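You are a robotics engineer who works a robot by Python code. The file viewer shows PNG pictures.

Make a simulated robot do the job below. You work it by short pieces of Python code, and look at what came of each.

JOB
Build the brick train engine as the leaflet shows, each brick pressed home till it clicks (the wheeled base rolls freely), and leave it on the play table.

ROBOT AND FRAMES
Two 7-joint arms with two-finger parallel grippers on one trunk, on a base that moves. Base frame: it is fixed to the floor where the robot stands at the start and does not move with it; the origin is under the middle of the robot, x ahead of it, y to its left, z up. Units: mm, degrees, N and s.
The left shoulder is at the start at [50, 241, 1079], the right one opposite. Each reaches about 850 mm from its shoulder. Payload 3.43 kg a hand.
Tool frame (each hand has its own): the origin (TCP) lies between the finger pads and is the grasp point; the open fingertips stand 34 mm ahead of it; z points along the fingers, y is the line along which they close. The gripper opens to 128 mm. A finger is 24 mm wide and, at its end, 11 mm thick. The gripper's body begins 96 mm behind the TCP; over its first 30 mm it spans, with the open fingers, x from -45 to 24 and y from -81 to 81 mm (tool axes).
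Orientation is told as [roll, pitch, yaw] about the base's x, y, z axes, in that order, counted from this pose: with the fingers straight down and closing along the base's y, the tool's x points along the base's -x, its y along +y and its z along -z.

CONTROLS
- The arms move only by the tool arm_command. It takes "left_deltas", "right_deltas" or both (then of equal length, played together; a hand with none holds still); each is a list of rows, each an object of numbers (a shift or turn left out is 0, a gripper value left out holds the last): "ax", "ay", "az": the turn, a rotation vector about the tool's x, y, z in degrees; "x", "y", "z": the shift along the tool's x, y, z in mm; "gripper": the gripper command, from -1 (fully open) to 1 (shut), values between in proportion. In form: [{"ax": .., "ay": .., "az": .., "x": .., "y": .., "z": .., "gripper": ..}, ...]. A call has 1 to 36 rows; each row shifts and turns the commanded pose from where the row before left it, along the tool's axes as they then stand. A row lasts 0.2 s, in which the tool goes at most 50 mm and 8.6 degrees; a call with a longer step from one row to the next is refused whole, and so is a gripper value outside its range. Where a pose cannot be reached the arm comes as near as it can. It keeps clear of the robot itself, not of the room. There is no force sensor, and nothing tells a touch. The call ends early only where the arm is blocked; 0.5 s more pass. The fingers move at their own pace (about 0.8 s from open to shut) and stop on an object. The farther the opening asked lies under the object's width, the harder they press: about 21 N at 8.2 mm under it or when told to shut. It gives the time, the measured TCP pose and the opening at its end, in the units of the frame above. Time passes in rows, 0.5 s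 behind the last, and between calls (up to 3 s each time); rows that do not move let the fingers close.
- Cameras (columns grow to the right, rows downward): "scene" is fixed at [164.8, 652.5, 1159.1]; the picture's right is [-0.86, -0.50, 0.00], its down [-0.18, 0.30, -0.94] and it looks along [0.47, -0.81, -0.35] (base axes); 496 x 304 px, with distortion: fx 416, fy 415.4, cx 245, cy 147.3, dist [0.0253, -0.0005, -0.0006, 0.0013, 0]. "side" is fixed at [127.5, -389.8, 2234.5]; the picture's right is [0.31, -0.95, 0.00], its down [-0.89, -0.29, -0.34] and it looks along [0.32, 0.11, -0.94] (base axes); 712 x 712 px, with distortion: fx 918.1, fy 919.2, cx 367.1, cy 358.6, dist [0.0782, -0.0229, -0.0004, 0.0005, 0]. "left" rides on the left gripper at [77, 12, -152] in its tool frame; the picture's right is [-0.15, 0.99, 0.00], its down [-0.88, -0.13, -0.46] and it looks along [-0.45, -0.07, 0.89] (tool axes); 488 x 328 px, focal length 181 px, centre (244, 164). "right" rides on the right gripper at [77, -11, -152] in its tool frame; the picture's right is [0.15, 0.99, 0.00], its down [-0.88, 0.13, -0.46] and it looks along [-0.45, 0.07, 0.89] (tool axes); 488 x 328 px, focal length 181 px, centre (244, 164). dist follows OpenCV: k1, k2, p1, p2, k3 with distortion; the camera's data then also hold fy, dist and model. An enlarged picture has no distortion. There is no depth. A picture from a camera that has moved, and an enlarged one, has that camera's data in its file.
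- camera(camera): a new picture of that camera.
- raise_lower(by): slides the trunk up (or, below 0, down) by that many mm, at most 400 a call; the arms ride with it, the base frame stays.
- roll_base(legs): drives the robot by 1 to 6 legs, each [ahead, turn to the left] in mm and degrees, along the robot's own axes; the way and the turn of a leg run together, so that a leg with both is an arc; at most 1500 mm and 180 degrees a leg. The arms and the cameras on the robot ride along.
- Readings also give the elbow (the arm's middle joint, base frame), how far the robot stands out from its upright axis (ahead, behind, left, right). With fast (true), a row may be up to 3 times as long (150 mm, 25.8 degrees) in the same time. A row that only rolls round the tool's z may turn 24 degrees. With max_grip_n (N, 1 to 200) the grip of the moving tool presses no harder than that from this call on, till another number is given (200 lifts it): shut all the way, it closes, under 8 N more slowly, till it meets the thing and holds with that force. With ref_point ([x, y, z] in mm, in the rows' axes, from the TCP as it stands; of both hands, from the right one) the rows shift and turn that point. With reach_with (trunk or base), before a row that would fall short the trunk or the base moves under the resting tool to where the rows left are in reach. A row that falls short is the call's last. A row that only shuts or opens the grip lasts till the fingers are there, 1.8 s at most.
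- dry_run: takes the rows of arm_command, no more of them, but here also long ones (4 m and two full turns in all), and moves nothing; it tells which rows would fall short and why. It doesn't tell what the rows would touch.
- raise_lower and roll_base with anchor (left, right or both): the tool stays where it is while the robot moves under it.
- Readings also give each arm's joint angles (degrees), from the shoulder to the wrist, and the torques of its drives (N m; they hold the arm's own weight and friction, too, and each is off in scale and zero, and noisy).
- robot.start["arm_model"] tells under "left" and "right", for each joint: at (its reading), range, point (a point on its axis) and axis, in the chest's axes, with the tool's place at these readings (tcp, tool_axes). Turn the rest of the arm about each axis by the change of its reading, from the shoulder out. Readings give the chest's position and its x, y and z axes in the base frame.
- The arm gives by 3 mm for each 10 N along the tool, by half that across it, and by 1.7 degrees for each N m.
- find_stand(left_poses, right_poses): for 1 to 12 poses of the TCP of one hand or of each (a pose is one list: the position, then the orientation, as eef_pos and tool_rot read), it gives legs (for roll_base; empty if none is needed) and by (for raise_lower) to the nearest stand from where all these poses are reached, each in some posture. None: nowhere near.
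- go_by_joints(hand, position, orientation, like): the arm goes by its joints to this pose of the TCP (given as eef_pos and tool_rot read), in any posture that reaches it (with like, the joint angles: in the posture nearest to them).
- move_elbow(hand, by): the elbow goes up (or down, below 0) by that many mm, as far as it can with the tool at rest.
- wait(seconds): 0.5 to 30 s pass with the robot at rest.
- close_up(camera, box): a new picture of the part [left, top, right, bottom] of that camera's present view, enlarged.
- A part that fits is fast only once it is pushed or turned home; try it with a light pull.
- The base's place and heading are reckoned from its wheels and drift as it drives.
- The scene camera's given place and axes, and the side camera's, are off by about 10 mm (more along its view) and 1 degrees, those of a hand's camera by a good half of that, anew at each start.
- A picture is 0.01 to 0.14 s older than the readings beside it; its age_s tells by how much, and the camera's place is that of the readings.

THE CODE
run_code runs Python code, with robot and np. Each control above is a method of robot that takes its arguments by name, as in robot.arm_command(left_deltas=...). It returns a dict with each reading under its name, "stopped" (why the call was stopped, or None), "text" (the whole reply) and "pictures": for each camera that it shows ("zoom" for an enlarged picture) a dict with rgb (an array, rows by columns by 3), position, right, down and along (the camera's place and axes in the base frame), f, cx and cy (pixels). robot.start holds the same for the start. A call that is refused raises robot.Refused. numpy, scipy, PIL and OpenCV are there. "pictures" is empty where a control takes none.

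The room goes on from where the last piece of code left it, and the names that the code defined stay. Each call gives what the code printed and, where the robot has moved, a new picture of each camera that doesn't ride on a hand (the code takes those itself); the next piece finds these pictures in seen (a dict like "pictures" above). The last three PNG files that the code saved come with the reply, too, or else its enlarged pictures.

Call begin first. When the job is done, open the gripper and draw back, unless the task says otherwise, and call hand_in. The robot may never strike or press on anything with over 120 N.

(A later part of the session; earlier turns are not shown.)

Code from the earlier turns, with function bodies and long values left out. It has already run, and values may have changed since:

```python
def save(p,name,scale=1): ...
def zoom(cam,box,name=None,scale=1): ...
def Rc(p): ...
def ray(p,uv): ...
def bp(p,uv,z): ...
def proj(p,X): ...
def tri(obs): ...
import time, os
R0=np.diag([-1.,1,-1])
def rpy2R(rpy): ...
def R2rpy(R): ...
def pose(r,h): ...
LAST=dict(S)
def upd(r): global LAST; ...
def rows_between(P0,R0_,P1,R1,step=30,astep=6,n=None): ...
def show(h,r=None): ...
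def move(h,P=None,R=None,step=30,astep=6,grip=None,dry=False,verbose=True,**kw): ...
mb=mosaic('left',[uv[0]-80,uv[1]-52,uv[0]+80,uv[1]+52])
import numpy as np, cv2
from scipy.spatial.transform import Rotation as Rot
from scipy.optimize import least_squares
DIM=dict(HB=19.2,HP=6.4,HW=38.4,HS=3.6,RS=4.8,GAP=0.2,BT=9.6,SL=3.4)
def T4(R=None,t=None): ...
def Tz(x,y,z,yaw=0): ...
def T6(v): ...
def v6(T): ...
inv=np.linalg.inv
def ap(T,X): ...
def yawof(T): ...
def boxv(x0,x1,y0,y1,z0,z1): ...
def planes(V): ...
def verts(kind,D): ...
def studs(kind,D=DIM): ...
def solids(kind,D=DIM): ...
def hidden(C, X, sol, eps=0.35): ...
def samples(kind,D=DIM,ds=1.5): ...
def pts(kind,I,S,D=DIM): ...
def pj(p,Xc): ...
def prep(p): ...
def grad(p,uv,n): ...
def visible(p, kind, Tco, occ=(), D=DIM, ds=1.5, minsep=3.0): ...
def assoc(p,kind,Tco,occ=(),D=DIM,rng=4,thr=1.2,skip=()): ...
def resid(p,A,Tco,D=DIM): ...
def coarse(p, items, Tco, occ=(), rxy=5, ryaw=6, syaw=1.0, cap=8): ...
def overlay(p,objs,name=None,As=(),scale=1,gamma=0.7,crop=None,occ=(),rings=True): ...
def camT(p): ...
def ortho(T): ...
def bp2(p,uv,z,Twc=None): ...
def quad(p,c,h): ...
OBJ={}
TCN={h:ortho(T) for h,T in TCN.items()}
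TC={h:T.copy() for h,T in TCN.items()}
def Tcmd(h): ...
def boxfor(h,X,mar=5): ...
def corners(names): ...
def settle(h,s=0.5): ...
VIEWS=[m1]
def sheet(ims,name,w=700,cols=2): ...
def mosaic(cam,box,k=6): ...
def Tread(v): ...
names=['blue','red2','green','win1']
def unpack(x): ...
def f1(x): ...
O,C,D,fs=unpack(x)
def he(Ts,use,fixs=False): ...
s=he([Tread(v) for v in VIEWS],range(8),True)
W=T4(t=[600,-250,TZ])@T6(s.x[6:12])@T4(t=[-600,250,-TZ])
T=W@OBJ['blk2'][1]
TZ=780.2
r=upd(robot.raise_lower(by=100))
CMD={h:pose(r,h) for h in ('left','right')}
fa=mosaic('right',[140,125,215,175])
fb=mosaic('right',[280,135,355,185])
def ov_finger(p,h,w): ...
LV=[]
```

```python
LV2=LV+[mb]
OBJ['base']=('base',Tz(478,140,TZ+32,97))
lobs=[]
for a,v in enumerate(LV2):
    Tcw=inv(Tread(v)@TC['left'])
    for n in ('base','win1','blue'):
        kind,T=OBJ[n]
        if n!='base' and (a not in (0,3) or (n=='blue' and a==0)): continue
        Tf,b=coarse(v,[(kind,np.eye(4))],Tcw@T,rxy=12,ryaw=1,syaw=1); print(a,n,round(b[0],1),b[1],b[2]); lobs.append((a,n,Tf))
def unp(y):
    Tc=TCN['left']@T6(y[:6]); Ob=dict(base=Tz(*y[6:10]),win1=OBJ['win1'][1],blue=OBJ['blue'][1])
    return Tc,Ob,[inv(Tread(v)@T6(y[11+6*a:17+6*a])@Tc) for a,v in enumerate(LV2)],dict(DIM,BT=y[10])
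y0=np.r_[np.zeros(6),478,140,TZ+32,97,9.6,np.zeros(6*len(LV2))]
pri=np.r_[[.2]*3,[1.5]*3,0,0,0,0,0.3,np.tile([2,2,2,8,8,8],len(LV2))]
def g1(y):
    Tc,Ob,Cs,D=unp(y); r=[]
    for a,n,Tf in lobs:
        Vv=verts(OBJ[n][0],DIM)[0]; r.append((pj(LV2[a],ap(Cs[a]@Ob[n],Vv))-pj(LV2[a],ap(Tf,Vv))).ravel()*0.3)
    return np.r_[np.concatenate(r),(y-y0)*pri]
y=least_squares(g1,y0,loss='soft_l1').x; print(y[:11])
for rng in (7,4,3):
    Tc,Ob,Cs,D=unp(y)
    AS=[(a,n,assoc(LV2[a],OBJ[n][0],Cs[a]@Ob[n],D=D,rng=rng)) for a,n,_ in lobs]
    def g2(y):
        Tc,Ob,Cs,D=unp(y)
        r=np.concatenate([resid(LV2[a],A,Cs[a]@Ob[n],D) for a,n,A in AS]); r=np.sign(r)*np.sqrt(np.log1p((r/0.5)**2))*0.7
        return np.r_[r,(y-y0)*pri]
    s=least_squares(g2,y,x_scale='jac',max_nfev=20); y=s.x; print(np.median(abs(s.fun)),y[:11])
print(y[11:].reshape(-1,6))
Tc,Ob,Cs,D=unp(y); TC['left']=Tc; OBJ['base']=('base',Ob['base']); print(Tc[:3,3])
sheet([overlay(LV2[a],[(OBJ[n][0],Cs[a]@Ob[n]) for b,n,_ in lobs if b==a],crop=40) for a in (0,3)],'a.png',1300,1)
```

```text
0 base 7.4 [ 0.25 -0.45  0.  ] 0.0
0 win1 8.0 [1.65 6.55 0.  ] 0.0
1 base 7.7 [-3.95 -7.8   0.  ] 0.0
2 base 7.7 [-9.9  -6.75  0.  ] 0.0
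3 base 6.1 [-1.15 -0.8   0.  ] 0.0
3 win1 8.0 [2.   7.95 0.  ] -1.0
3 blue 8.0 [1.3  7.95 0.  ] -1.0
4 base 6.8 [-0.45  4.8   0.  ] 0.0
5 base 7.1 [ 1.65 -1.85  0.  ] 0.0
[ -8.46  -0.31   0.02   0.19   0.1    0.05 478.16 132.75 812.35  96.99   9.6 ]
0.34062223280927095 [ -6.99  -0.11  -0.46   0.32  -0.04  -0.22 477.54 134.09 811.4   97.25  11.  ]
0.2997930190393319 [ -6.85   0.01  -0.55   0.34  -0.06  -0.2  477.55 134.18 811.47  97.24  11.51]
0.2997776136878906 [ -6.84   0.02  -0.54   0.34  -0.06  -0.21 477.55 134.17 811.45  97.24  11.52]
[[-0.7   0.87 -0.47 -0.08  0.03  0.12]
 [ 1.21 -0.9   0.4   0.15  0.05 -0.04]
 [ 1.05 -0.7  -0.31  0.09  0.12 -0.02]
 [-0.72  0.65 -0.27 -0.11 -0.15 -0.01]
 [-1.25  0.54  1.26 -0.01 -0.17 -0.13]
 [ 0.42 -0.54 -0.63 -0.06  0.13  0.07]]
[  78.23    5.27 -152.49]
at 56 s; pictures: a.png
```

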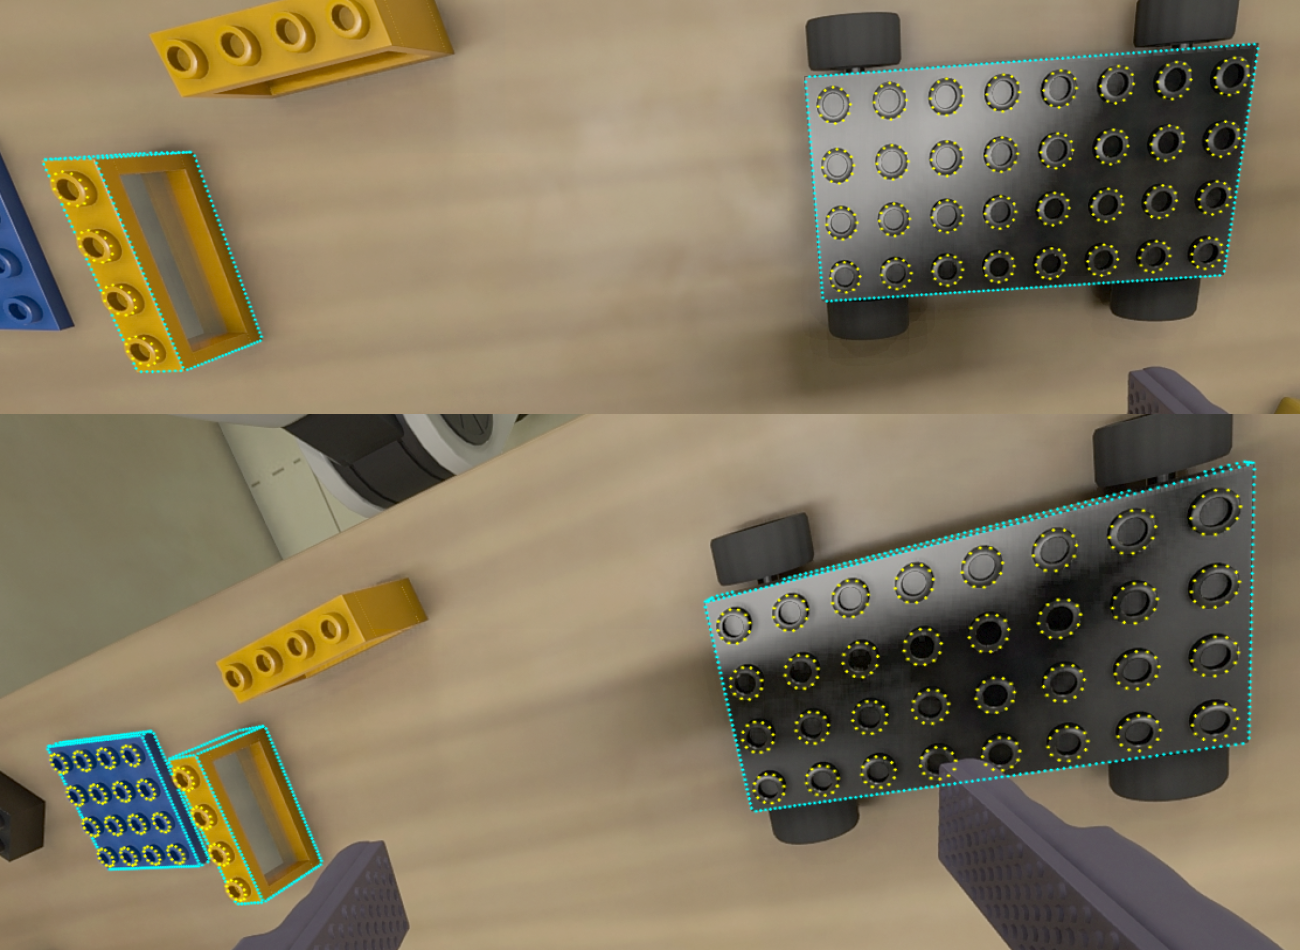

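```python
DIM['BT']=11.5
def sq(r,c=0.5): return np.sign(r)*np.sqrt(np.log1p((r/c)**2))*0.7
def fit1(p,items,Tco,occ=(),sig=(3,3,1,0.2,0.2,3),rngs=(5,3,2.5),T0=None,skip={}):
    T0=Tco if T0 is None else T0
    y=v6(inv(T0)@Tco); sig=np.array(sig,float)
    for rng in rngs:
        T=T0@T6(y); AS=[]
        for a,(kind,Tp) in enumerate(items):
            oc=list(occ)+[(T@T2,solids(k2)) for b,(k2,T2) in enumerate(items) if b!=a]
            A=assoc(p,kind,T@Tp,oc,rng=rng,skip=skip.get(kind,()))
            if A is not None and len(A['q']): AS.append((A,Tp))
        def g(y):
            T=T0@T6(y); return np.r_[sq(np.concatenate([resid(p,A,T@Tp) for A,Tp in AS]))*0.6,y/sig]
        s=least_squares(g,y,x_scale='jac',max_nfev=25); y=s.x
    T=T0@T6(y); r=np.concatenate([resid(p,A,T@Tp)/A['w'] for A,Tp in AS])
    return T,dict(n=len(r),inl=round(float((abs(r)<0.8).mean()),2),med=round(float(np.median(abs(r))),2),d=y.round(2))
def finger_solids(w):
    out=[]
    for sg in (-1,1):
        V=np.array([[x,sg*(w/2+y),z] for x in (-13,13) for y,z in ((-0.3,35),(11,35),(14,10),(20,-5),(24,-96),(-0.3,-96))],float); out.append(planes(V))
    out.append(planes(boxv(-45,26,-85,85,-130,-95)))
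    return out
def selfocc(p): return [(inv(TC[p['hand']]),finger_solids(p['w']))]
def gcmd(w): return float(np.clip(1-w/64.,-1,1))
def grip(h,w,n=4,**kw):
    r=upd(robot.arm_command(**{h+'_deltas':[dict(gripper=gcmd(w))]},**kw)); print(h,'width',r[h+'_width']); return r
def dirv(a): return np.array([np.cos(np.radians(a)),np.sin(np.radians(a)),0])
CW=np.array([566,27,TZ]); AX=42.
def sidepose(C,ax,h=70,tilt=55,dist=80):
    R=rpy2R([0,-tilt,ax-90]); tip=np.array([C[0],C[1],TZ+h])+dist*dirv(ax+90); return tip-34*R[:,2],R
for h in (50,100):
    P,R=sidepose(CW,AX,h); print(P,R2rpy(R),ap(T4(R,P)@TC['left'],[0,0,0]))
    print(robot.find_stand(left_poses=[list(map(float,P))+list(map(float,R2rpy(R)))])['text'])
print(robot.find_stand(right_poses=[[*map(float,CW[:2]+s*dirv(AX)[:2]),z,0,0,42] for s in (-50,50) for z in (840,980)]+[[868,-392,820,0,0,-70],[868,-392,900,0,0,-70],[455,-70,840,0,0,-70],[520,-314,820,0,0,-40]])['text'])
print(move('right',[868,-392,830],[0,0,-70],dry=True))
print(move('right',[566,27,850],[0,0,42],dry=True))
zoom('scene',[190,185,290,275],'a.png',2);
```

```text
[493.83 107.15 849.7 ] [ -0. -55. -48.] [384.14 236.84 873.09]
legs: []
by: 0.0
[493.83 107.15 899.7 ] [ -0. -55. -48.] [384.14 236.84 923.09]
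legs: []
by: 0.0
legs: [[0.0, -90.0], [-75.0, 0.0], [0.0, 90.0]]
by: 0.0
right hand would fall short: row 12, 13, 14 (row 12: joint 1, 2 at its end (1 is at the shoulder); short by 22.0 mm and 6.0 degrees; another posture of the arm reaches the last pose; with reach_with the robot looks for a place from which the rows are in reach)
right hand would fall short: row 5, 6, 7, 8, 9, 10, 11, 12, 13 (row 5: joint 1, 2 at its end (1 is at the shoulder); short by 28.0 mm and 2.0 degrees; no clear posture reaches the last pose from here; it does with the base -100.0 mm ahead and 0.0 to the left; it does with the tool turned by [11.0, 10.0, 0.0] degrees about the base axes; with reach_with the robot looks for a place from which the rows are in reach)
at 56 s; pictures: scene, side, a.png
```

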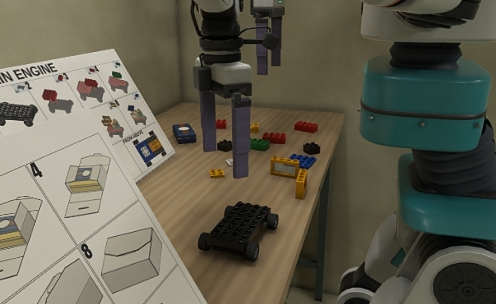

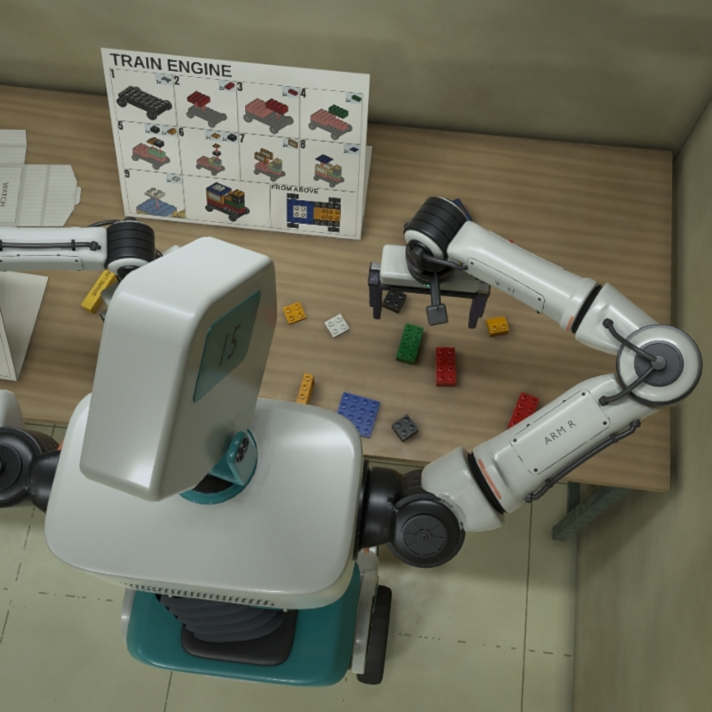

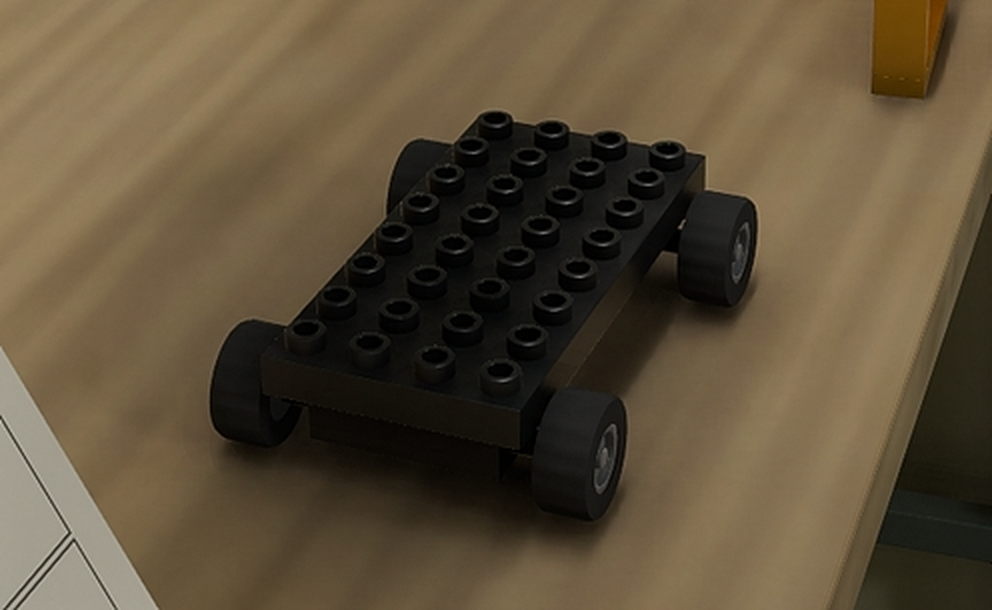

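```python
AM=robot.start['arm_model']
def fk(h,J,Tch=None):
    m=AM[h]; T=np.eye(4); el=None
    for i in range(7):
        a=np.array(m['axis'][i]); a=a/np.linalg.norm(a); p=np.array(m['point'][i])
        if i==3: el=ap(T,p)
        R=Rot.from_rotvec(a*np.radians(J[i]-m['at'][i])).as_matrix(); T=T@T4(R,p-R@p)
    Tt=T@ortho(T4(np.array(m['tool_axes']).T,m['tcp']))
    Tch=chest() if Tch is None else Tch
    return Tch@Tt,ap(Tch,el)
def chest(): return ortho(T4(np.array(LAST['chest axes']).T,LAST['chest position']))
for h in ('left','right'):
    T,e=fk(h,LAST[h+'_joint angles']); print(v6(inv(T4(pose(LAST,h)[1],pose(LAST,h)[0]))@T),e-LAST[h+'_elbow'])
def ik(h,T,J0,Tch=None,j1=None):
    Tch=chest() if Tch is None else Tch; J0=np.array(J0,float)
    def f(J):
        e=v6(inv(T)@fk(h,J,Tch)[0]); return np.r_[e[:3],e[3:]*4,(J-J0)*1e-3,0 if j1 is None else (J[0]-j1)]
    s=least_squares(f,J0,max_nfev=60); return s.x,np.linalg.norm(s.fun[:6])
def margin(h,J):
    rg=np.array(AM[h]['range']); return np.minimum(J-rg[:,0],rg[:,1]-J)
def family(h,T,Tch=None,J0=None):
    J=np.array(LAST[h+'_joint angles'] if J0 is None else J0,float); Tch=chest() if Tch is None else Tch
    for j1 in range(-60,131,15):
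        J2,e=ik(h,T,J,Tch,j1)
        if e<0.5:
            J=J2; print('  ',J.round(0),'m',margin(h,J)[:6].min().round(0),'elb(chest)',ap(inv(Tch),fk(h,J,Tch)[1]).round(0))
for P in ([566,27,860],[600,-20,860],[560,-60,860],[868,-392,820]):
    print(P,ap(inv(chest()),P)); family('right',T4(rpy2R([0,0,12]),P))
```

```text
[ 0.05  0.11  0.92  0.06 -0.09 -0.11] [-1.13 -4.68 -0.59]
[-0.5  -0.95  0.68  0.03  0.05  0.1 ] [-0.88  1.16 -0.56]
[566, 27, 860] [ 370.74  119.04 -314.4 ]
   [ -60.  207.   43.   81.  -38.   45. -108.] m -60.0 elb(chest) [292. -90. 123.]
   [ -45.  224.   26.   81.   12.   40. -141.] m -77.0 elb(chest) [215. -18. 139.]
   [  15.  276.   23.   81.   95.   82. -174.] m -129.0 elb(chest) [ 78.  66. -34.]
   [  30.  274.   40.   81.   92.   79. -175.] m -127.0 elb(chest) [ 80.  67. -22.]
   [  45.  273.   57.   81.   90.   78. -175.] m -126.0 elb(chest) [ 81.  67. -16.]
   [  60.  273.   73.   81.   89.   77. -175.] m -126.0 elb(chest) [ 82.  68. -12.]
   [  75.  273.   89.   81.   89.   76. -175.] m -126.0 elb(chest) [83. 68. -8.]
   [  90.  273.  104.   81.   88.   76. -175.] m -126.0 elb(chest) [84. 68. -5.]
   [ 105.  273.  120.   81.   87.   75. -175.] m -126.0 elb(chest) [85. 67. -1.]
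   [ 120.  274.  137.   81.   86.   74. -174.] m -127.0 elb(chest) [86. 67.  4.]
[600, -20, 860] [ 394.97   66.34 -314.4 ]
   [ -60.  198.   41.   87.  -42.   43. -111.] m -51.0 elb(chest) [ 309. -131.  132.]
   [ -45.  221.   20.   87.   18.   37. -152.] m -74.0 elb(chest) [226. -33. 149.]
   [  15.  288.   11.   87.  108.   94. -182.] m -141.0 elb(chest) [ 95.  52. -92.]
   [  30.  280.   35.   87.   98.   85. -184.] m -133.0 elb(chest) [ 96.  62. -47.]
   [  45.  277.   54.   87.   95.   81. -184.] m -130.0 elb(chest) [ 98.  64. -31.]
   [  60.  276.   71.   87.   93.   79. -184.] m -129.0 elb(chest) [100.  65. -21.]
   [  75.  276.   88.   87.   91.   77. -184.] m -129.0 elb(chest) [102.  65. -13.]
   [  90.  276.  104.   87.   89.   76. -184.] m -129.0 elb(chest) [103.  65.  -5.]
   [ 105.  277.  121.   87.   87.   74. -184.] m -130.0 elb(chest) [106.  64.   4.]
   [ 120.  279.  139.   87.   84.   71. -184.] m -132.0 elb(chest) [110.  63.  17.]
[560, -60, 860] [ 347.97   34.86 -314.4 ]
   [-60. 190.  47. 102. -59.  42. -94.] m -43.0 elb(chest) [ 319. -171.  139.]
   [ -45.  208.   33.  102.  -14.   27. -127.] m -61.0 elb(chest) [253. -88. 179.]
   [ -30.  231.   21.  102.   50.   36. -176.] m -84.0 elb(chest) [161.   4. 155.]
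   [ -15.  254.   14.  102.   79.   59. -190.] m -107.0 elb(chest) [90. 58. 74.]
   [  -0.  263.   20.  102.   88.   69. -192.] m -116.0 elb(chest) [69. 68. 28.]
   [  15.  266.   33.  102.   90.   72. -192.] m -119.0 elb(chest) [64. 69. 14.]
   [  30.  267.   46.  102.   91.   73. -192.] m -120.0 elb(chest) [62. 69.  7.]
   [  45.  268.   61.  102.   92.   74. -192.] m -121.0 elb(chest) [61. 69.  3.]
   [  60.  268.   75.  102.   92.   75. -192.] m -121.0 elb(chest) [60. 69.  0.]
   [  75.  268.   90.  102.   93.   75. -192.] m -121.0 elb(chest) [59. 69. -2.]
   [  90.  268.  104.  102.   93.   76. -192.] m -121.0 elb(chest) [58. 69. -5.]
   [ 105.  268.  119.  102.   94.   77. -191.] m -121.0 elb(chest) [58. 69. -8.]
   [ 120.  267.  133.  102.   94.   77. -191.] m -120.0 elb(chest) [ 57.  69. -12.]
[868, -392, 820] [ 585.71 -350.59 -354.4 ]
at 56 s; pictures: none, as the robot has not moved
```

```python
def rodr(a,t):
    K=np.array([[0,-a[2],a[1]],[a[2],0,-a[0]],[-a[1],a[0],0]]); return np.eye(3)+np.sin(t)*K+(1-np.cos(t))*K@K
KM={h:dict(ax=[np.array(a)/np.linalg.norm(a) for a in m['axis']],pt=np.array(m['point']),at=np.array(m['at']),rg=np.array(m['range']),Tt=ortho(T4(np.array(m['tool_axes']).T,m['tcp']))) for h,m in AM.items()}
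def fkj(h,J):
    m=KM[h]; R=np.eye(3); t=np.zeros(3); A=[];Pp=[]
    for i in range(7):
        A.append(R@m['ax'][i]); Pp.append(R@m['pt'][i]+t)
        Ri=rodr(m['ax'][i],np.radians(J[i]-m['at'][i])); t=R@(m['pt'][i]-Ri@m['pt'][i])+t; R=R@Ri
    T=T4(R,t)@m['Tt']; A=np.array(A);Pp=np.array(Pp)
    return T,np.r_[np.cross(A,T[:3,3]-Pp).T,A.T*200]*np.pi/180,Pp
def ikb(h,Tc,J,it=60,center=0.0):
    J=np.array(J,float); rg=KM[h]['rg']
    for k in range(it):
        T,Jm,Pp=fkj(h,J); e=np.r_[Tc[:3,3]-T[:3,3],200*Rot.from_matrix(Tc[:3,:3]@T[:3,:3].T).as_rotvec()]
        Jp=Jm.T@inv(Jm@Jm.T+0.02*np.eye(6)); d=Jp@e
        if center and k<it-8:
            g=np.exp(-(J-rg[:,0])/12)-np.exp(-(rg[:,1]-J)/12); nv=np.linalg.svd(Jm)[2][-1]; d=d+nv*np.clip((nv@g)/ (np.abs(g).max()+1e-9)*center,-4,4)*(1-k/it)
        d*=min(1,20/np.abs(d).max()); J=np.clip(J+d,rg[:,0],rg[:,1])
        if not center and np.linalg.norm(e)<0.05: break
    return J,np.linalg.norm(e),Pp
SEED={'right':[[-30,125,45,115,-60,75,-100],[40,50,100,110,-80,-70,0],[60,20,90,90,-90,-80,0],[40,50,-100,110,80,-70,0],[10,80,30,110,-60,80,-100],[60,20,-70,90,-90,90,-100],[60,10,-80,90,-90,90,-100]]}
for x in (300,380,450):
  for y in (-100,-30,40,120):
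    out=[]
    for J0 in SEED['right']:
        J,e,Pp=ikb('right',T4(rpy2R([0,0,30]),[x,y,-300]),J0,center=5)
        if e<1: out.append((margin('right',J)[:6].min().round(0),J.round(0).tolist(),Pp[3].round(0).tolist()))
    out.sort(reverse=True); print(x,y,out[:1], [o for o in out if o[1][0]<0][:1])
```

```text
300 -100 [(np.float64(14.0), [85.0, 34.0, -99.0, 130.0, -101.0, 83.0, -113.0], [317.0, -398.0, -26.0])] []
300 -30 [(np.float64(23.0), [91.0, 18.0, -104.0, 121.0, -96.0, 78.0, -106.0], [351.0, -319.0, -0.0])] []
300 40 [(np.float64(28.0), [91.0, 5.0, -103.0, 110.0, -93.0, 78.0, -104.0], [361.0, -247.0, 2.0])] []
300 120 [(np.float64(14.0), [85.0, -9.0, -97.0, 94.0, -96.0, 84.0, -106.0], [352.0, -174.0, -30.0])] []
380 -100 [(np.float64(30.0), [92.0, 32.0, -104.0, 114.0, -94.0, 77.0, -127.0], [324.0, -387.0, 4.0])] []
380 -30 [(np.float64(37.0), [93.0, 18.0, -105.0, 107.0, -92.0, 76.0, -122.0], [350.0, -320.0, 9.0])] []
380 40 [(np.float64(29.0), [91.0, 6.0, -102.0, 96.0, -91.0, 78.0, -120.0], [360.0, -253.0, -1.0])] []
380 120 [(np.float64(15.0), [85.0, -8.0, -96.0, 80.0, -94.0, 84.0, -121.0], [353.0, -178.0, -30.0])] []
450 -100 [(np.float64(38.0), [92.0, 28.0, -104.0, 98.0, -90.0, 77.0, -140.0], [333.0, -369.0, 3.0])] []
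450 -30 [(np.float64(38.0), [91.0, 16.0, -103.0, 91.0, -89.0, 77.0, -135.0], [354.0, -307.0, 2.0])] []
450 40 [(np.float64(27.0), [89.0, 4.0, -100.0, 80.0, -89.0, 79.0, -134.0], [360.0, -242.0, -9.0])] []
450 120 [(np.float64(12.0), [84.0, -11.0, -94.0, 62.0, -94.0, 85.0, -136.0], [348.0, -161.0, -35.0])] []
at 56 s; pictures: none, as the robot has not moved
```

```python
move('left',[520,80,960],[0,0,-20])
r=upd(robot.roll_base(legs=[[0,12]])); CMD={h:pose(r,h) for h in ('left','right')}; print(r['text'])
Tt=T4(rpy2R([0,0,0]),[680,-300,1000])
J,e,Pp=ikb('right',inv(chest())@Tt,[92,32,-104,114,-94,77,-127],center=5); print(J,e)
try:
    r=upd(robot.go_by_joints(hand='right',position=[680,-300,1000],orientation=[0,0,0],like=[float(j) for j in J])); CMD['right']=(Tt[:3,3].copy(),Tt[:3,:3].copy()); show('right')
except robot.Refused as ex: print(ex)
```

```text
left t 58.6 pos [519.8  81.2 961.8] rot [  0.1  -0.4 -20.3] w 128.0 err [-0.2  1.2  1.8] [-0.04 -0.41 -0.3 ] J [ 105.   51. -102.  131.   96.  -84.   47.] elb [ 384.  350. 1228.]
time: 60.1
left_eef_pos: [463.2, 138.2, 960.2]
left_tool_rot: [0.0, -0.2, -8.4]
left_width: 128.0
left_joint angles: [104.8, 51.0, -101.9, 130.6, 96.5, -83.7, 46.9]
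left_joint torques: [9.24, -1.22, 6.21, -1.07, 0.05, -0.12, 0.01]
left_elbow: [274.7, 370.5, 1227.0]
right_eef_pos: [658.5, -212.0, 1021.8]
right_tool_rot: [-0.4, 0.1, 24.1]
right_width: 128.1
right_joint angles: [-55.5, 128.5, 65.3, 120.1, -70.3, 83.2, -118.0]
right_joint torques: [10.79, 1.95, 5.22, -1.76, -0.02, -0.01, -0.09]
right_elbow: [621.4, -502.7, 1291.1]
trunk travel left (down, up): [-349.0, 52.0]
robot x, y, heading: [225.5, -161.1, 23.2]
stands out: [425.0, 280.0, 533.0, 540.0]
chest position: [225.1, -160.0, 1178.4]
chest axes: [[0.9192, 0.3937, 0.0], [-0.3937, 0.9192, 0.0], [0.0, 0.0, 1.0]]
[ 113.65   71.35 -104.98  123.26  -79.69   92.22 -105.69] 1.0462579824219492e-13
right t 65.9 pos [ 681.3 -300.3 1000.3] rot [ 0.   0.1 -0.2] w 128.1 err [ 1.3 -0.3  0.3] [ 0.   0.1 -0.2] J [ 107.   72.  -98.  123.  -81.   94. -105.] elb [ 586. -584. 1210.]
at 66 s; pictures: scene, side
```

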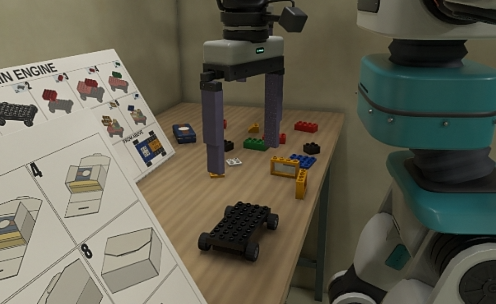

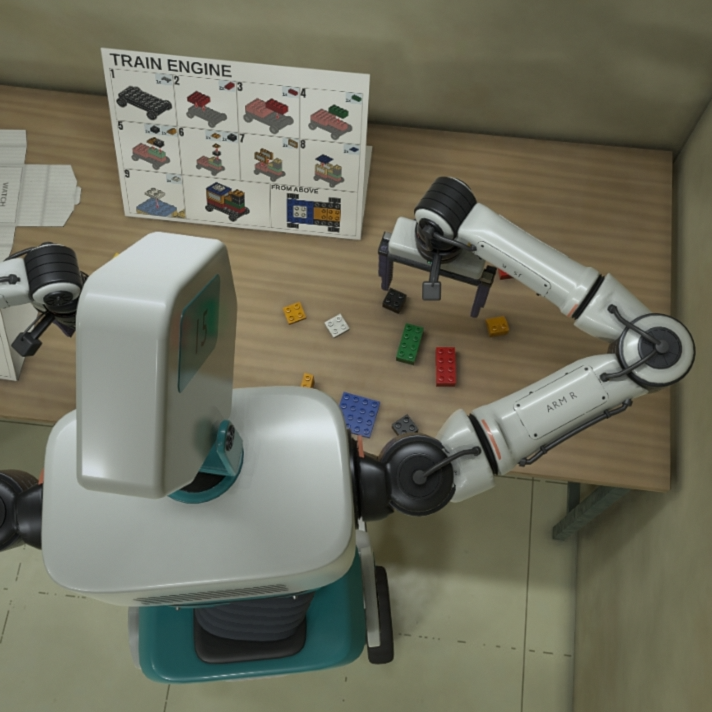

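```python
move('right',[720,-330,980],[0,8,10]); settle('right',1)
sv=mosaic('right',[60,20,420,220],k=3); save(sv,'a.png'); print(sv['rgb'].shape)
```

```text
right t 67.0 pos [ 717.9 -329.   979.8] rot [ 0.   8.4 10.1] w 128.1 err [-2.1  1.  -0.2] [-0.07  0.39  0.1 ] J [ 105.   70. -101.  108.  -78.   96. -129.] elb [ 588. -576. 1207.]
(648, 1455, 3)
at 68 s; pictures: scene, side, a.png
```

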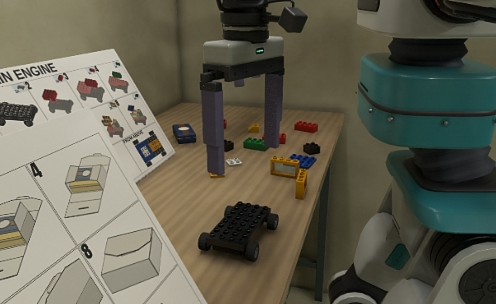

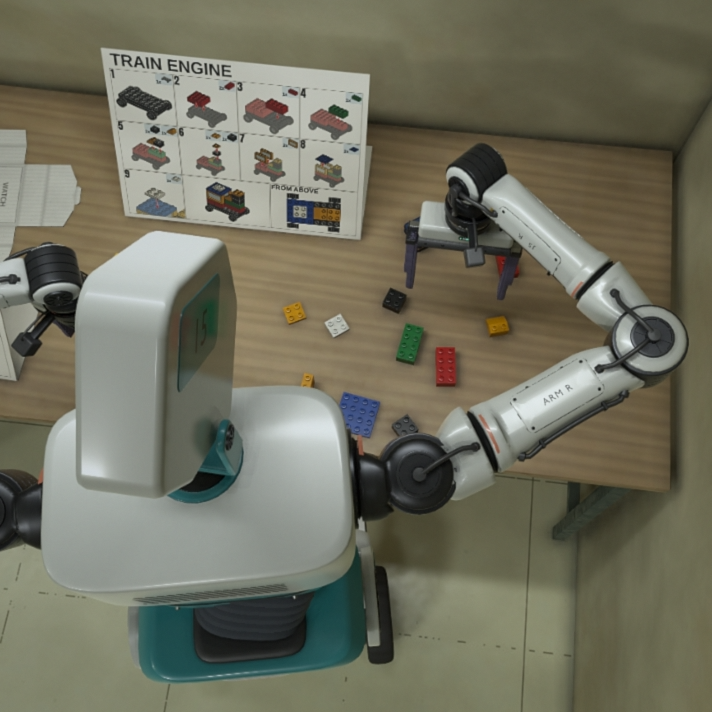

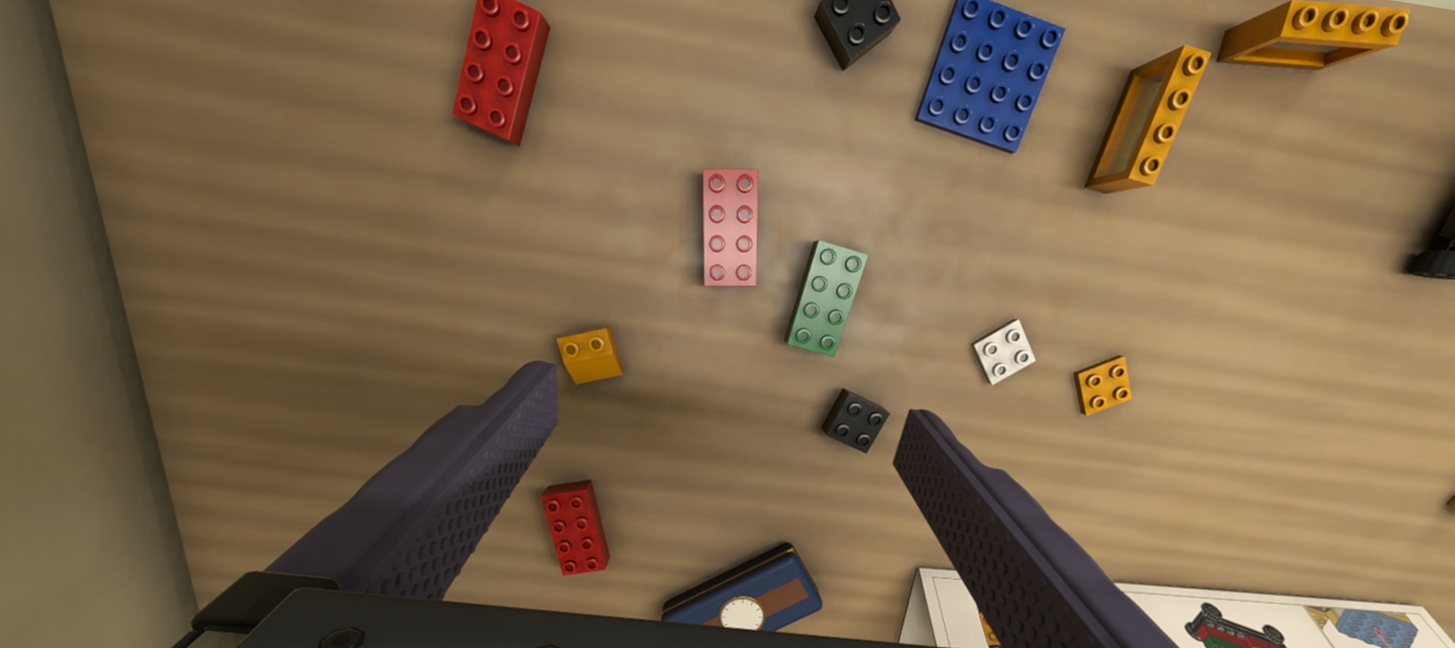

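```python
def Twc(p): return Tread(p)@TC[p['hand']]
def from2(p,a,b,h,off=(0,0),dyaw=0):
    A=bp2(p,a,TZ+h,Twc(p));B=bp2(p,b,TZ+h,Twc(p)); m=(A+B)/2; y=np.degrees(np.arctan2(*(B-A)[1::-1]))+dyaw
    return Tz(m[0],m[1],TZ,y)@Tz(off[0],off[1],0)
OBJ['red1']=('b24',from2(sv,(489,6),(468,104),21,(0,8)))
OBJ['red3']=('b24',from2(sv,(553,506),(569,567),21,(0,8)))
OBJ['blk1']=('b22',from2(sv,(853,408),(842,430),21,(0,8)))
OBJ['white']=('p22',from2(sv,(990,349),(999,370),8,(0,8)))
OBJ['yplate']=('p22',from2(sv,(1094,380),(1099,403),8,(0,8)))
OBJ['win2']=('win',from2(sv,(1305,15),(1396,23),41))
OBJ['slope']=('slope',from2(sv,(572,349),(597,344),21,(-8,0),90))
Tcw=inv(Twc(sv))
for n,(kind,T) in list(OBJ.items()):
    if n=='base': continue
    Tf,b=coarse(sv,[(kind,np.eye(4))],Tcw@T,rxy=4,ryaw=6,syaw=1.5)
    Tf,info=fit1(sv,[(kind,np.eye(4))],Tf,sig=(3,3,0.5,0.1,0.1,3),rngs=(3,2.5)); Tw=Twc(sv)@Tf
    OBJ[n]=(kind,Tz(Tw[0,3],Tw[1,3],TZ,yawof(Tw))); print(n,Tw[:3,3],round(yawof(Tw),1),'moved',Tw[:2,3]-T[:2,3],info)
overlay(sv,[(k,Tcw@T) for k,T in OBJ.values()],'a.png',rings=False);
```

```text
blue [ 518.57 -233.88  780.2 ] 0.7 moved [-0.78 -1.93] {'n': 147, 'inl': 0.57, 'med': 0.73, 'd': array([-0.,  0.,  0.,  0.,  0.,  0.])}
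blk2 [ 519.98 -316.95  780.2 ] 52.5 moved [-0.83 -1.32] {'n': 71, 'inl': 0.66, 'med': 0.64, 'd': array([-0.,  0.,  0., -0., -0.,  0.])}
red2 [ 642.47 -348.75  780.2 ] 17.7 moved [-0.89 -1.17] {'n': 118, 'inl': 0.84, 'med': 0.27, 'd': array([ 0.,  0., -0.,  0., -0.,  0.])}
green [ 662.12 -280.2   780.2 ] 2.6 moved [-1.48 -1.62] {'n': 158, 'inl': 0.99, 'med': 0.24, 'd': array([ 0.,  0.,  0., -0., -0.,  0.])}
win1 [ 518.5  -144.42  780.2 ] 4.8 moved [-1.36 -2.37] {'n': 213, 'inl': 0.84, 'med': 0.31, 'd': array([ 0.,  0.,  0., -0.,  0.,  0.])}
red1 [ 604.34 -492.14  780.2 ] -5.3 moved [0.21 0.19] {'n': 130, 'inl': 0.62, 'med': 0.64, 'd': array([ 0., -0.,  0.,  0.,  0.,  0.])}
red3 [ 863.2 -392.1  780.2] 25.5 moved [-0.54 -0.03] {'n': 209, 'inl': 0.94, 'med': 0.3, 'd': array([-0.,  0., -0., -0.,  0.,  0.])}
blk1 [ 728.95 -231.5   780.2 ] -9.1 moved [0.24 0.53] {'n': 87, 'inl': 0.9, 'med': 0.4, 'd': array([ 0., -0.,  0.,  0.,  0.,  0.])}
white [ 655.89 -151.85  780.2 ] 48.8 moved [-1.27  0.45] {'n': 120, 'inl': 0.44, 'med': 0.97, 'd': array([ 0.,  0.,  0.,  0., -0., -0.])}
yplate [655.96 -76.28 780.2 ] 37.4 moved [-0.09 -1.69] {'n': 120, 'inl': 0.57, 'med': 0.71, 'd': array([ 0.,  0.,  0., -0., -0.,  0.])}
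win2 [453.72 -80.87 780.2 ] 104.6 moved [0.43 0.32] {'n': 152, 'inl': 0.68, 'med': 0.67, 'd': array([ 0.,  0.,  0., -0.,  0.,  0.])}
slope [ 740.83 -409.7   780.2 ] -149.7 moved [-0.25  0.04] {'n': 71, 'inl': 0.72, 'med': 0.29, 'd': array([ 0.,  0.,  0., -0.,  0.,  0.])}
at 68 s; pictures: a.png
```

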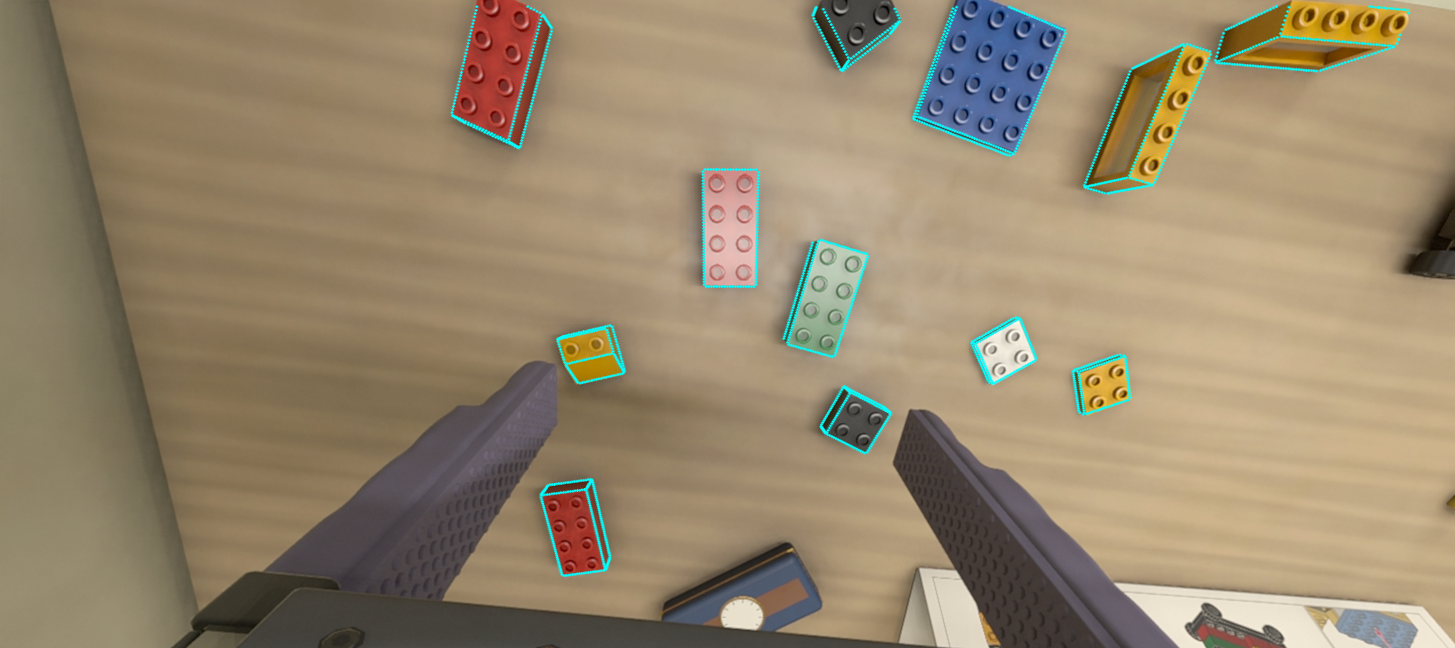

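```python
def irls(fd,fp,y,iters=8,c=0.5,wd=1.0):
    y=np.array(y,float); n=len(y); E=np.eye(n)*1e-3
    for it in range(iters):
        r=fd(y); q=fp(y); J=np.array([(fd(y+e)-r)/1e-3 for e in E]).T; Jp=np.array([(fp(y+e)-q)/1e-3 for e in E]).T
        cc=max(c,1.5*np.median(abs(r))); w=wd/(1+(r/cc)**2)
        Hh=J.T@(J*w[:,None])+Jp.T@Jp; d=-np.linalg.solve(Hh+1e-6*np.eye(n),J.T@(w*r)+Jp.T@q); y=y+d
        if abs(d).max()<2e-3: break
    return y,inv(Hh+1e-6*np.eye(n))
def fit1(p,items,Tco,occ=(),sig=(3,3,1,0.2,0.2,3),rngs=(5,3,2.5),T0=None,skip={}):
    T0=Tco if T0 is None else T0
    y=v6(inv(T0)@Tco); sig=np.array(sig,float)
    for rng in rngs:
        T=T0@T6(y); AS=[]
        for a,(kind,Tp) in enumerate(items):
            oc=list(occ)+[(T@T2,solids(k2)) for b,(k2,T2) in enumerate(items) if b!=a]
            A=assoc(p,kind,T@Tp,oc,rng=rng,skip=skip.get(kind,()))
            if A is not None and len(A['q']): AS.append((A,Tp))
        y,cov=irls(lambda y:np.concatenate([resid(p,A,T0@T6(y)@Tp) for A,Tp in AS]),lambda y:y/sig,y)
    T=T0@T6(y); r=np.concatenate([resid(p,A,T@Tp)/A['w'] for A,Tp in AS])
    return T,dict(n=len(r),inl=round(float((abs(r)<0.8).mean()),2),med=round(float(np.median(abs(r))),2),d=y.round(2).tolist(),sd=np.sqrt(np.diag(cov)).round(2).tolist())
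Tf,info=fit1(sv,[(k,inv(Tz(650,-300,TZ))@T) for n,(k,T) in OBJ.items() if n!='base'],Tcw@Tz(650,-300,TZ),sig=(3,3,3,1,1,1)); print(info)
for n,(kind,T) in list(OBJ.items()):
    if n=='base': continue
    Tf,info=fit1(sv,[(kind,np.eye(4))],Tcw@T,sig=(3,3,3,0.1,0.1,3),rngs=(3,2.5)); Tw=Twc(sv)@Tf; print(n,info)
Tb=OBJ['base'][1]
move('left',[Tb[0,3],Tb[1,3],TZ+32+34+40],[0,0,yawof(Tb)-180],grip=gcmd(96)); settle('left',1)
def look(h,items,Tw,name='a.png',k=6,rxy=5,ryaw=4,sig=(3,3,2,0.2,0.2,3),mar=6,occ=()):
    X=np.concatenate([ap(Tw@Tp,verts(kd,DIM)[0]) for kd,Tp in items])
    p=mosaic(h,boxfor(h,X,mar),k); oc=selfocc(p)+list(occ); T0=inv(Twc(p))@Tw
    Tf,b=coarse(p,items,T0,oc,rxy=rxy,ryaw=ryaw); Tf,info=fit1(p,items,Tf,oc,sig=sig); Tn=Twc(p)@Tf
    print('look',Tn[:3,3],round(yawof(Tn),2),'score',round(float(b[0]),1),info)
    if name: overlay(p,[(kd,Tf@Tp) for kd,Tp in items],name,occ=oc,crop=50)
    return p,Tf,Tn
I4=np.eye(4)
p,Tf,Tn=look('left',[('base',I4)],Tb)
```

```text
{'n': 1593, 'inl': 0.78, 'med': 0.41, 'd': [0.13, -0.04, 0.31, -0.0, 0.1, 0.01], 'sd': [0.04, 0.03, 0.06, 0.03, 0.03, 0.01]}
blue {'n': 147, 'inl': 0.99, 'med': 0.16, 'd': [-0.78, 0.63, -1.83, 0.0, 0.01, 1.57], 'sd': [0.26, 0.3, 0.67, 0.1, 0.1, 0.16]}
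blk2 {'n': 73, 'inl': 0.92, 'med': 0.19, 'd': [-0.01, 1.15, -2.14, 0.02, -0.02, 0.57], 'sd': [0.26, 0.58, 1.63, 0.1, 0.1, 0.49]}
red2 {'n': 118, 'inl': 1.0, 'med': 0.07, 'd': [-0.52, 0.05, -2.98, 0.0, -0.0, 0.12], 'sd': [0.11, 0.08, 0.8, 0.1, 0.1, 0.21]}
green {'n': 158, 'inl': 0.99, 'med': 0.11, 'd': [0.21, 0.34, -1.26, 0.01, -0.0, 0.05], 'sd': [0.11, 0.18, 0.89, 0.1, 0.1, 0.19]}
win1 {'n': 213, 'inl': 0.98, 'med': 0.07, 'd': [-0.54, 1.78, -2.67, 0.01, 0.0, -0.01], 'sd': [0.24, 0.4, 0.62, 0.09, 0.09, 0.17]}
red1 {'n': 129, 'inl': 1.0, 'med': 0.35, 'd': [-0.29, -0.91, -1.29, -0.07, -0.0, 0.89], 'sd': [0.3, 0.43, 1.05, 0.1, 0.1, 0.19]}
red3 {'n': 209, 'inl': 0.97, 'med': 0.22, 'd': [1.23, -0.94, -2.83, -0.03, -0.01, 0.51], 'sd': [0.38, 0.28, 0.83, 0.1, 0.1, 0.2]}
blk1 {'n': 87, 'inl': 1.0, 'med': 0.11, 'd': [0.73, 0.79, -2.09, 0.01, 0.0, 1.63], 'sd': [0.32, 0.6, 1.65, 0.1, 0.1, 0.52]}
white {'n': 120, 'inl': 0.97, 'med': 0.12, 'd': [-0.48, -1.84, 2.24, 0.0, -0.0, 0.33], 'sd': [0.51, 0.49, 1.29, 0.1, 0.1, 0.42]}
yplate {'n': 120, 'inl': 0.97, 'med': 0.27, 'd': [1.65, 1.84, -2.32, 0.0, 0.0, 2.48], 'sd': [0.59, 0.84, 1.34, 0.1, 0.1, 0.47]}
win2 {'n': 149, 'inl': 0.99, 'med': 0.16, 'd': [3.06, 1.5, -3.06, 0.05, -0.0, 0.36], 'sd': [0.83, 0.37, 0.94, 0.09, 0.1, 0.13]}
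slope {'n': 70, 'inl': 0.99, 'med': 0.2, 'd': [0.02, 0.65, 0.43, 0.01, 0.01, -0.91], 'sd': [0.28, 0.49, 1.96, 0.1, 0.1, 0.66]}
left t 71.0 pos [476.9 133.8 886.6] rot [  0.   -0.1 -82.4] w 96.0 err [-0.65 -0.37  0.4 ] [-0.1  -0.01  0.36] J [  94.   47. -108.  126.   84.  -77.  -26.] elb [ 299.  365. 1194.]
look [477.98 133.02 812.3 ] 97.27 score 7.6 {'n': 286, 'inl': 0.69, 'med': 0.25, 'd': [0.3, -0.18, 0.85, -0.08, -0.08, 0.03], 'sd': [0.03, 0.03, 0.12, 0.16, 0.1, 0.03]}
at 72 s; pictures: scene, side, a.png
```

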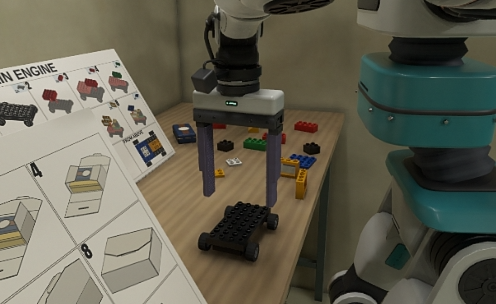

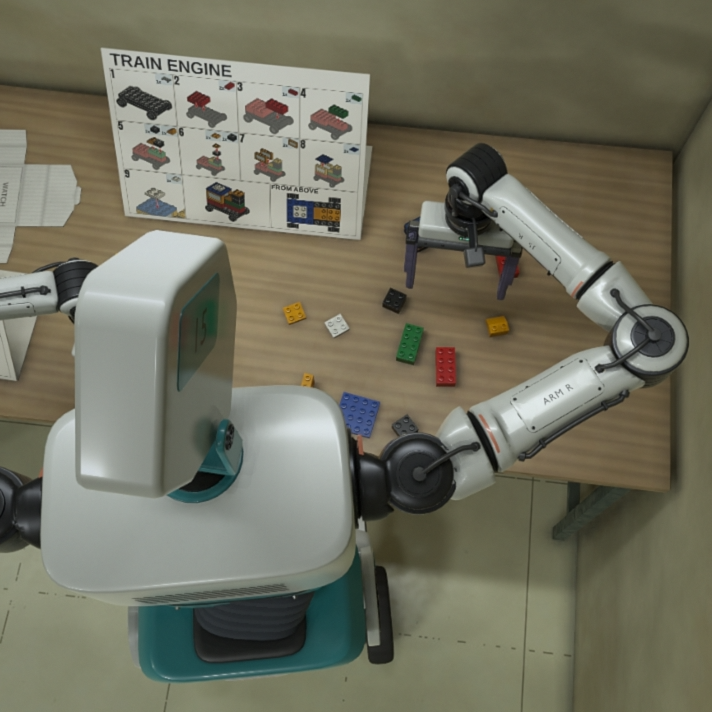

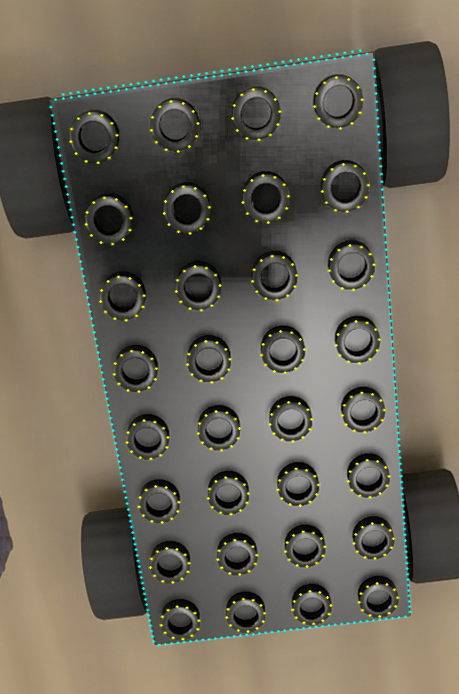

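```python
OBJ['base']=('base',Tz(Tn[0,3],Tn[1,3],812,yawof(Tn))); Tb=OBJ['base'][1]
def cmdT(h,T,**kw): return move(h,T[:3,3],ortho(T)[:3,:3],**kw)
move('left',[Tb[0,3]+.5,Tb[1,3]+.3,835],[0,0,yawof(Tb)-180],step=12)
grip('left',0)
move('left',CMD['left'][0]+[0,0,25],step=8); settle('left',0.5)
Th=Tz(Tb[0,3],Tb[1,3],837,yawof(Tb))
p,Tf,Tn=look('left',[('base',I4)],Th,sig=(3,3,2,2,2,3))
print(v6(TC['left']@Tf@inv(T4(R0))), Tn[2,:3])
```

```text
left t 73.3 pos [479.3 135.  836.2] rot [  0.1   0.  -82.2] w 96.0 err [0.82 1.68 1.2 ] [ 0.01 -0.1   0.53] J [  88.   45. -111.  123.   76.  -72.  -25.] elb [ 308.  362. 1166.]
left width 63.0
left t 76.1 pos [478.7 132.8 860.8] rot [  0.5   0.2 -82.5] w 63.0 err [ 0.22 -0.52  0.8 ] [ 0.26 -0.47  0.23] J [  91.   46. -108.  125.   79.  -75.  -25.] elb [ 302.  364. 1177.]
look [479.22 132.9  836.98] 97.19 score 7.7 {'n': 238, 'inl': 0.92, 'med': 0.25, 'd': [-0.18, -0.06, -0.02, -0.41, -0.52, -0.09], 'sd': [0.02, 0.03, 0.08, 0.19, 0.07, 0.02]}
[  -0.24    0.23   23.83   -0.5    -0.03 -179.48] [ 0.01 -0.01  1.  ]
at 77 s; pictures: scene, side, a.png
```

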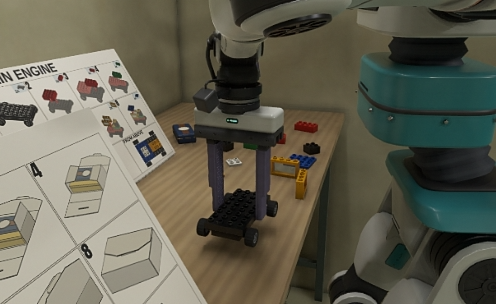

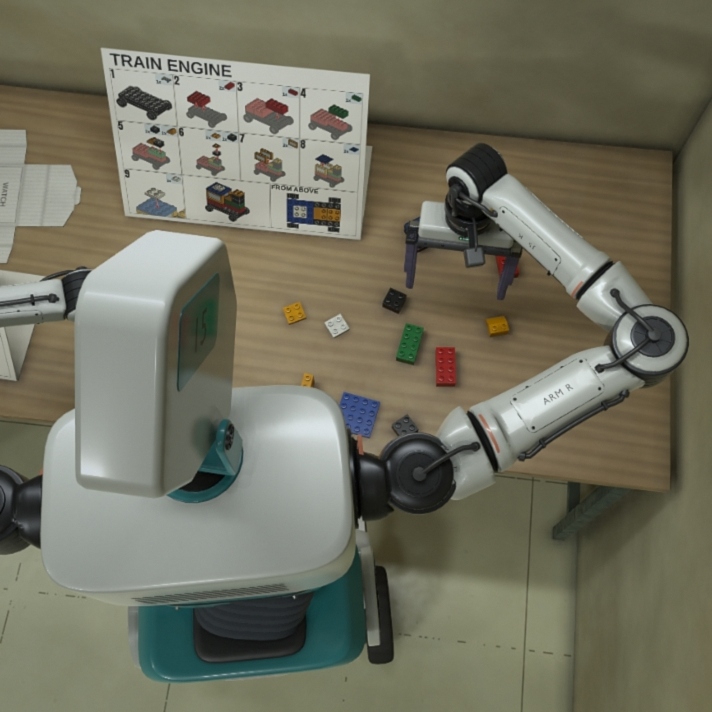

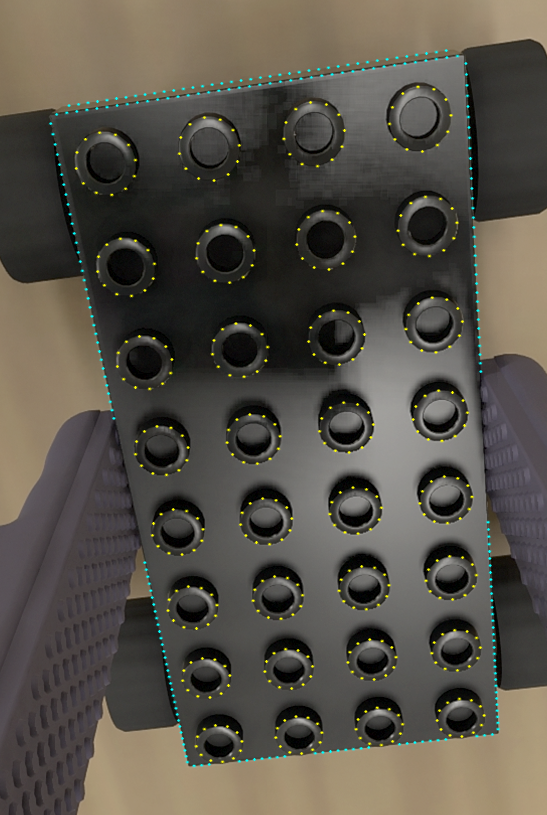

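```python
move('left',[CW[0],CW[1],860],[0,0,AX-180],step=15,astep=5)
move('left',[CW[0],CW[1],839],step=8); settle('left',0.5); show('left')
dz=LAST['left_eef_pos'][2]-839
move('left',[CW[0],CW[1],835.2-dz],step=2)
grip('left',72); grip('left',90)
move('left',CMD['left'][0]+[0,0,55],step=12); settle('left',0.5)
p,Tf,Tn=look('left',[('base',I4)],Tz(CW[0],CW[1],812,AX))
OBJ['base']=('base',Tz(Tn[0,3],Tn[1,3],812,yawof(Tn)))
print(move('left',[500,110,920],[0,0,-48],dry=True))
```

```text
left t 79.4 pos [565.7  25.7 861.3] rot [   0.     0.4 -138.1] w 63.0 err [-0.3 -1.3  1.3] [ 0.27 -0.3  -0.1 ] J [  91.   19. -106.  106.   86.  -74.  -74.] elb [ 420.  276. 1178.]
left t 80.4 pos [566.6  26.9 838.3] rot [   0.     0.3 -137.8] w 63.0 err [ 0.6 -0.1 -0.7] [ 0.2  -0.22  0.2 ] J [  88.   19. -108.  104.   84.  -73.  -74.] elb [ 421.  274. 1167.]
left t 80.9 pos [566.2  26.3 839.2] rot [   0.     0.3 -137.8] w 63.0 err [ 0.2 -0.7  0.2] [ 0.2  -0.22  0.2 ] J [  88.   19. -108.  104.   84.  -73.  -74.] elb [ 421.  274. 1167.]
left t 81.5 pos [565.   26.1 836.2] rot [   0.     0.1 -137.8] w 63.0 err [-1.  -0.9  1.2] [ 0.07 -0.07  0.2 ] J [  88.   18. -108.  104.   84.  -73.  -74.] elb [ 422.  273. 1164.]
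left width 71.6
left width 89.7
left t 85.0 pos [566.4  26.4 890.5] rot [   0.     0.  -137.8] w 89.7 err [ 0.4 -0.6  0.5] [0.  0.  0.2] J [  93.   20. -104.  106.   89.  -77.  -75.] elb [ 416.  278. 1197.]
look [566.13  25.47 811.98] 41.8 score 7.6 {'n': 286, 'inl': 0.72, 'med': 0.26, 'd': [0.22, -0.07, -0.02, 0.01, 0.03, -0.2], 'sd': [0.03, 0.02, 0.12, 0.16, 0.1, 0.03]}
every row is in reach
at 85 s; pictures: scene, side, a.png
```

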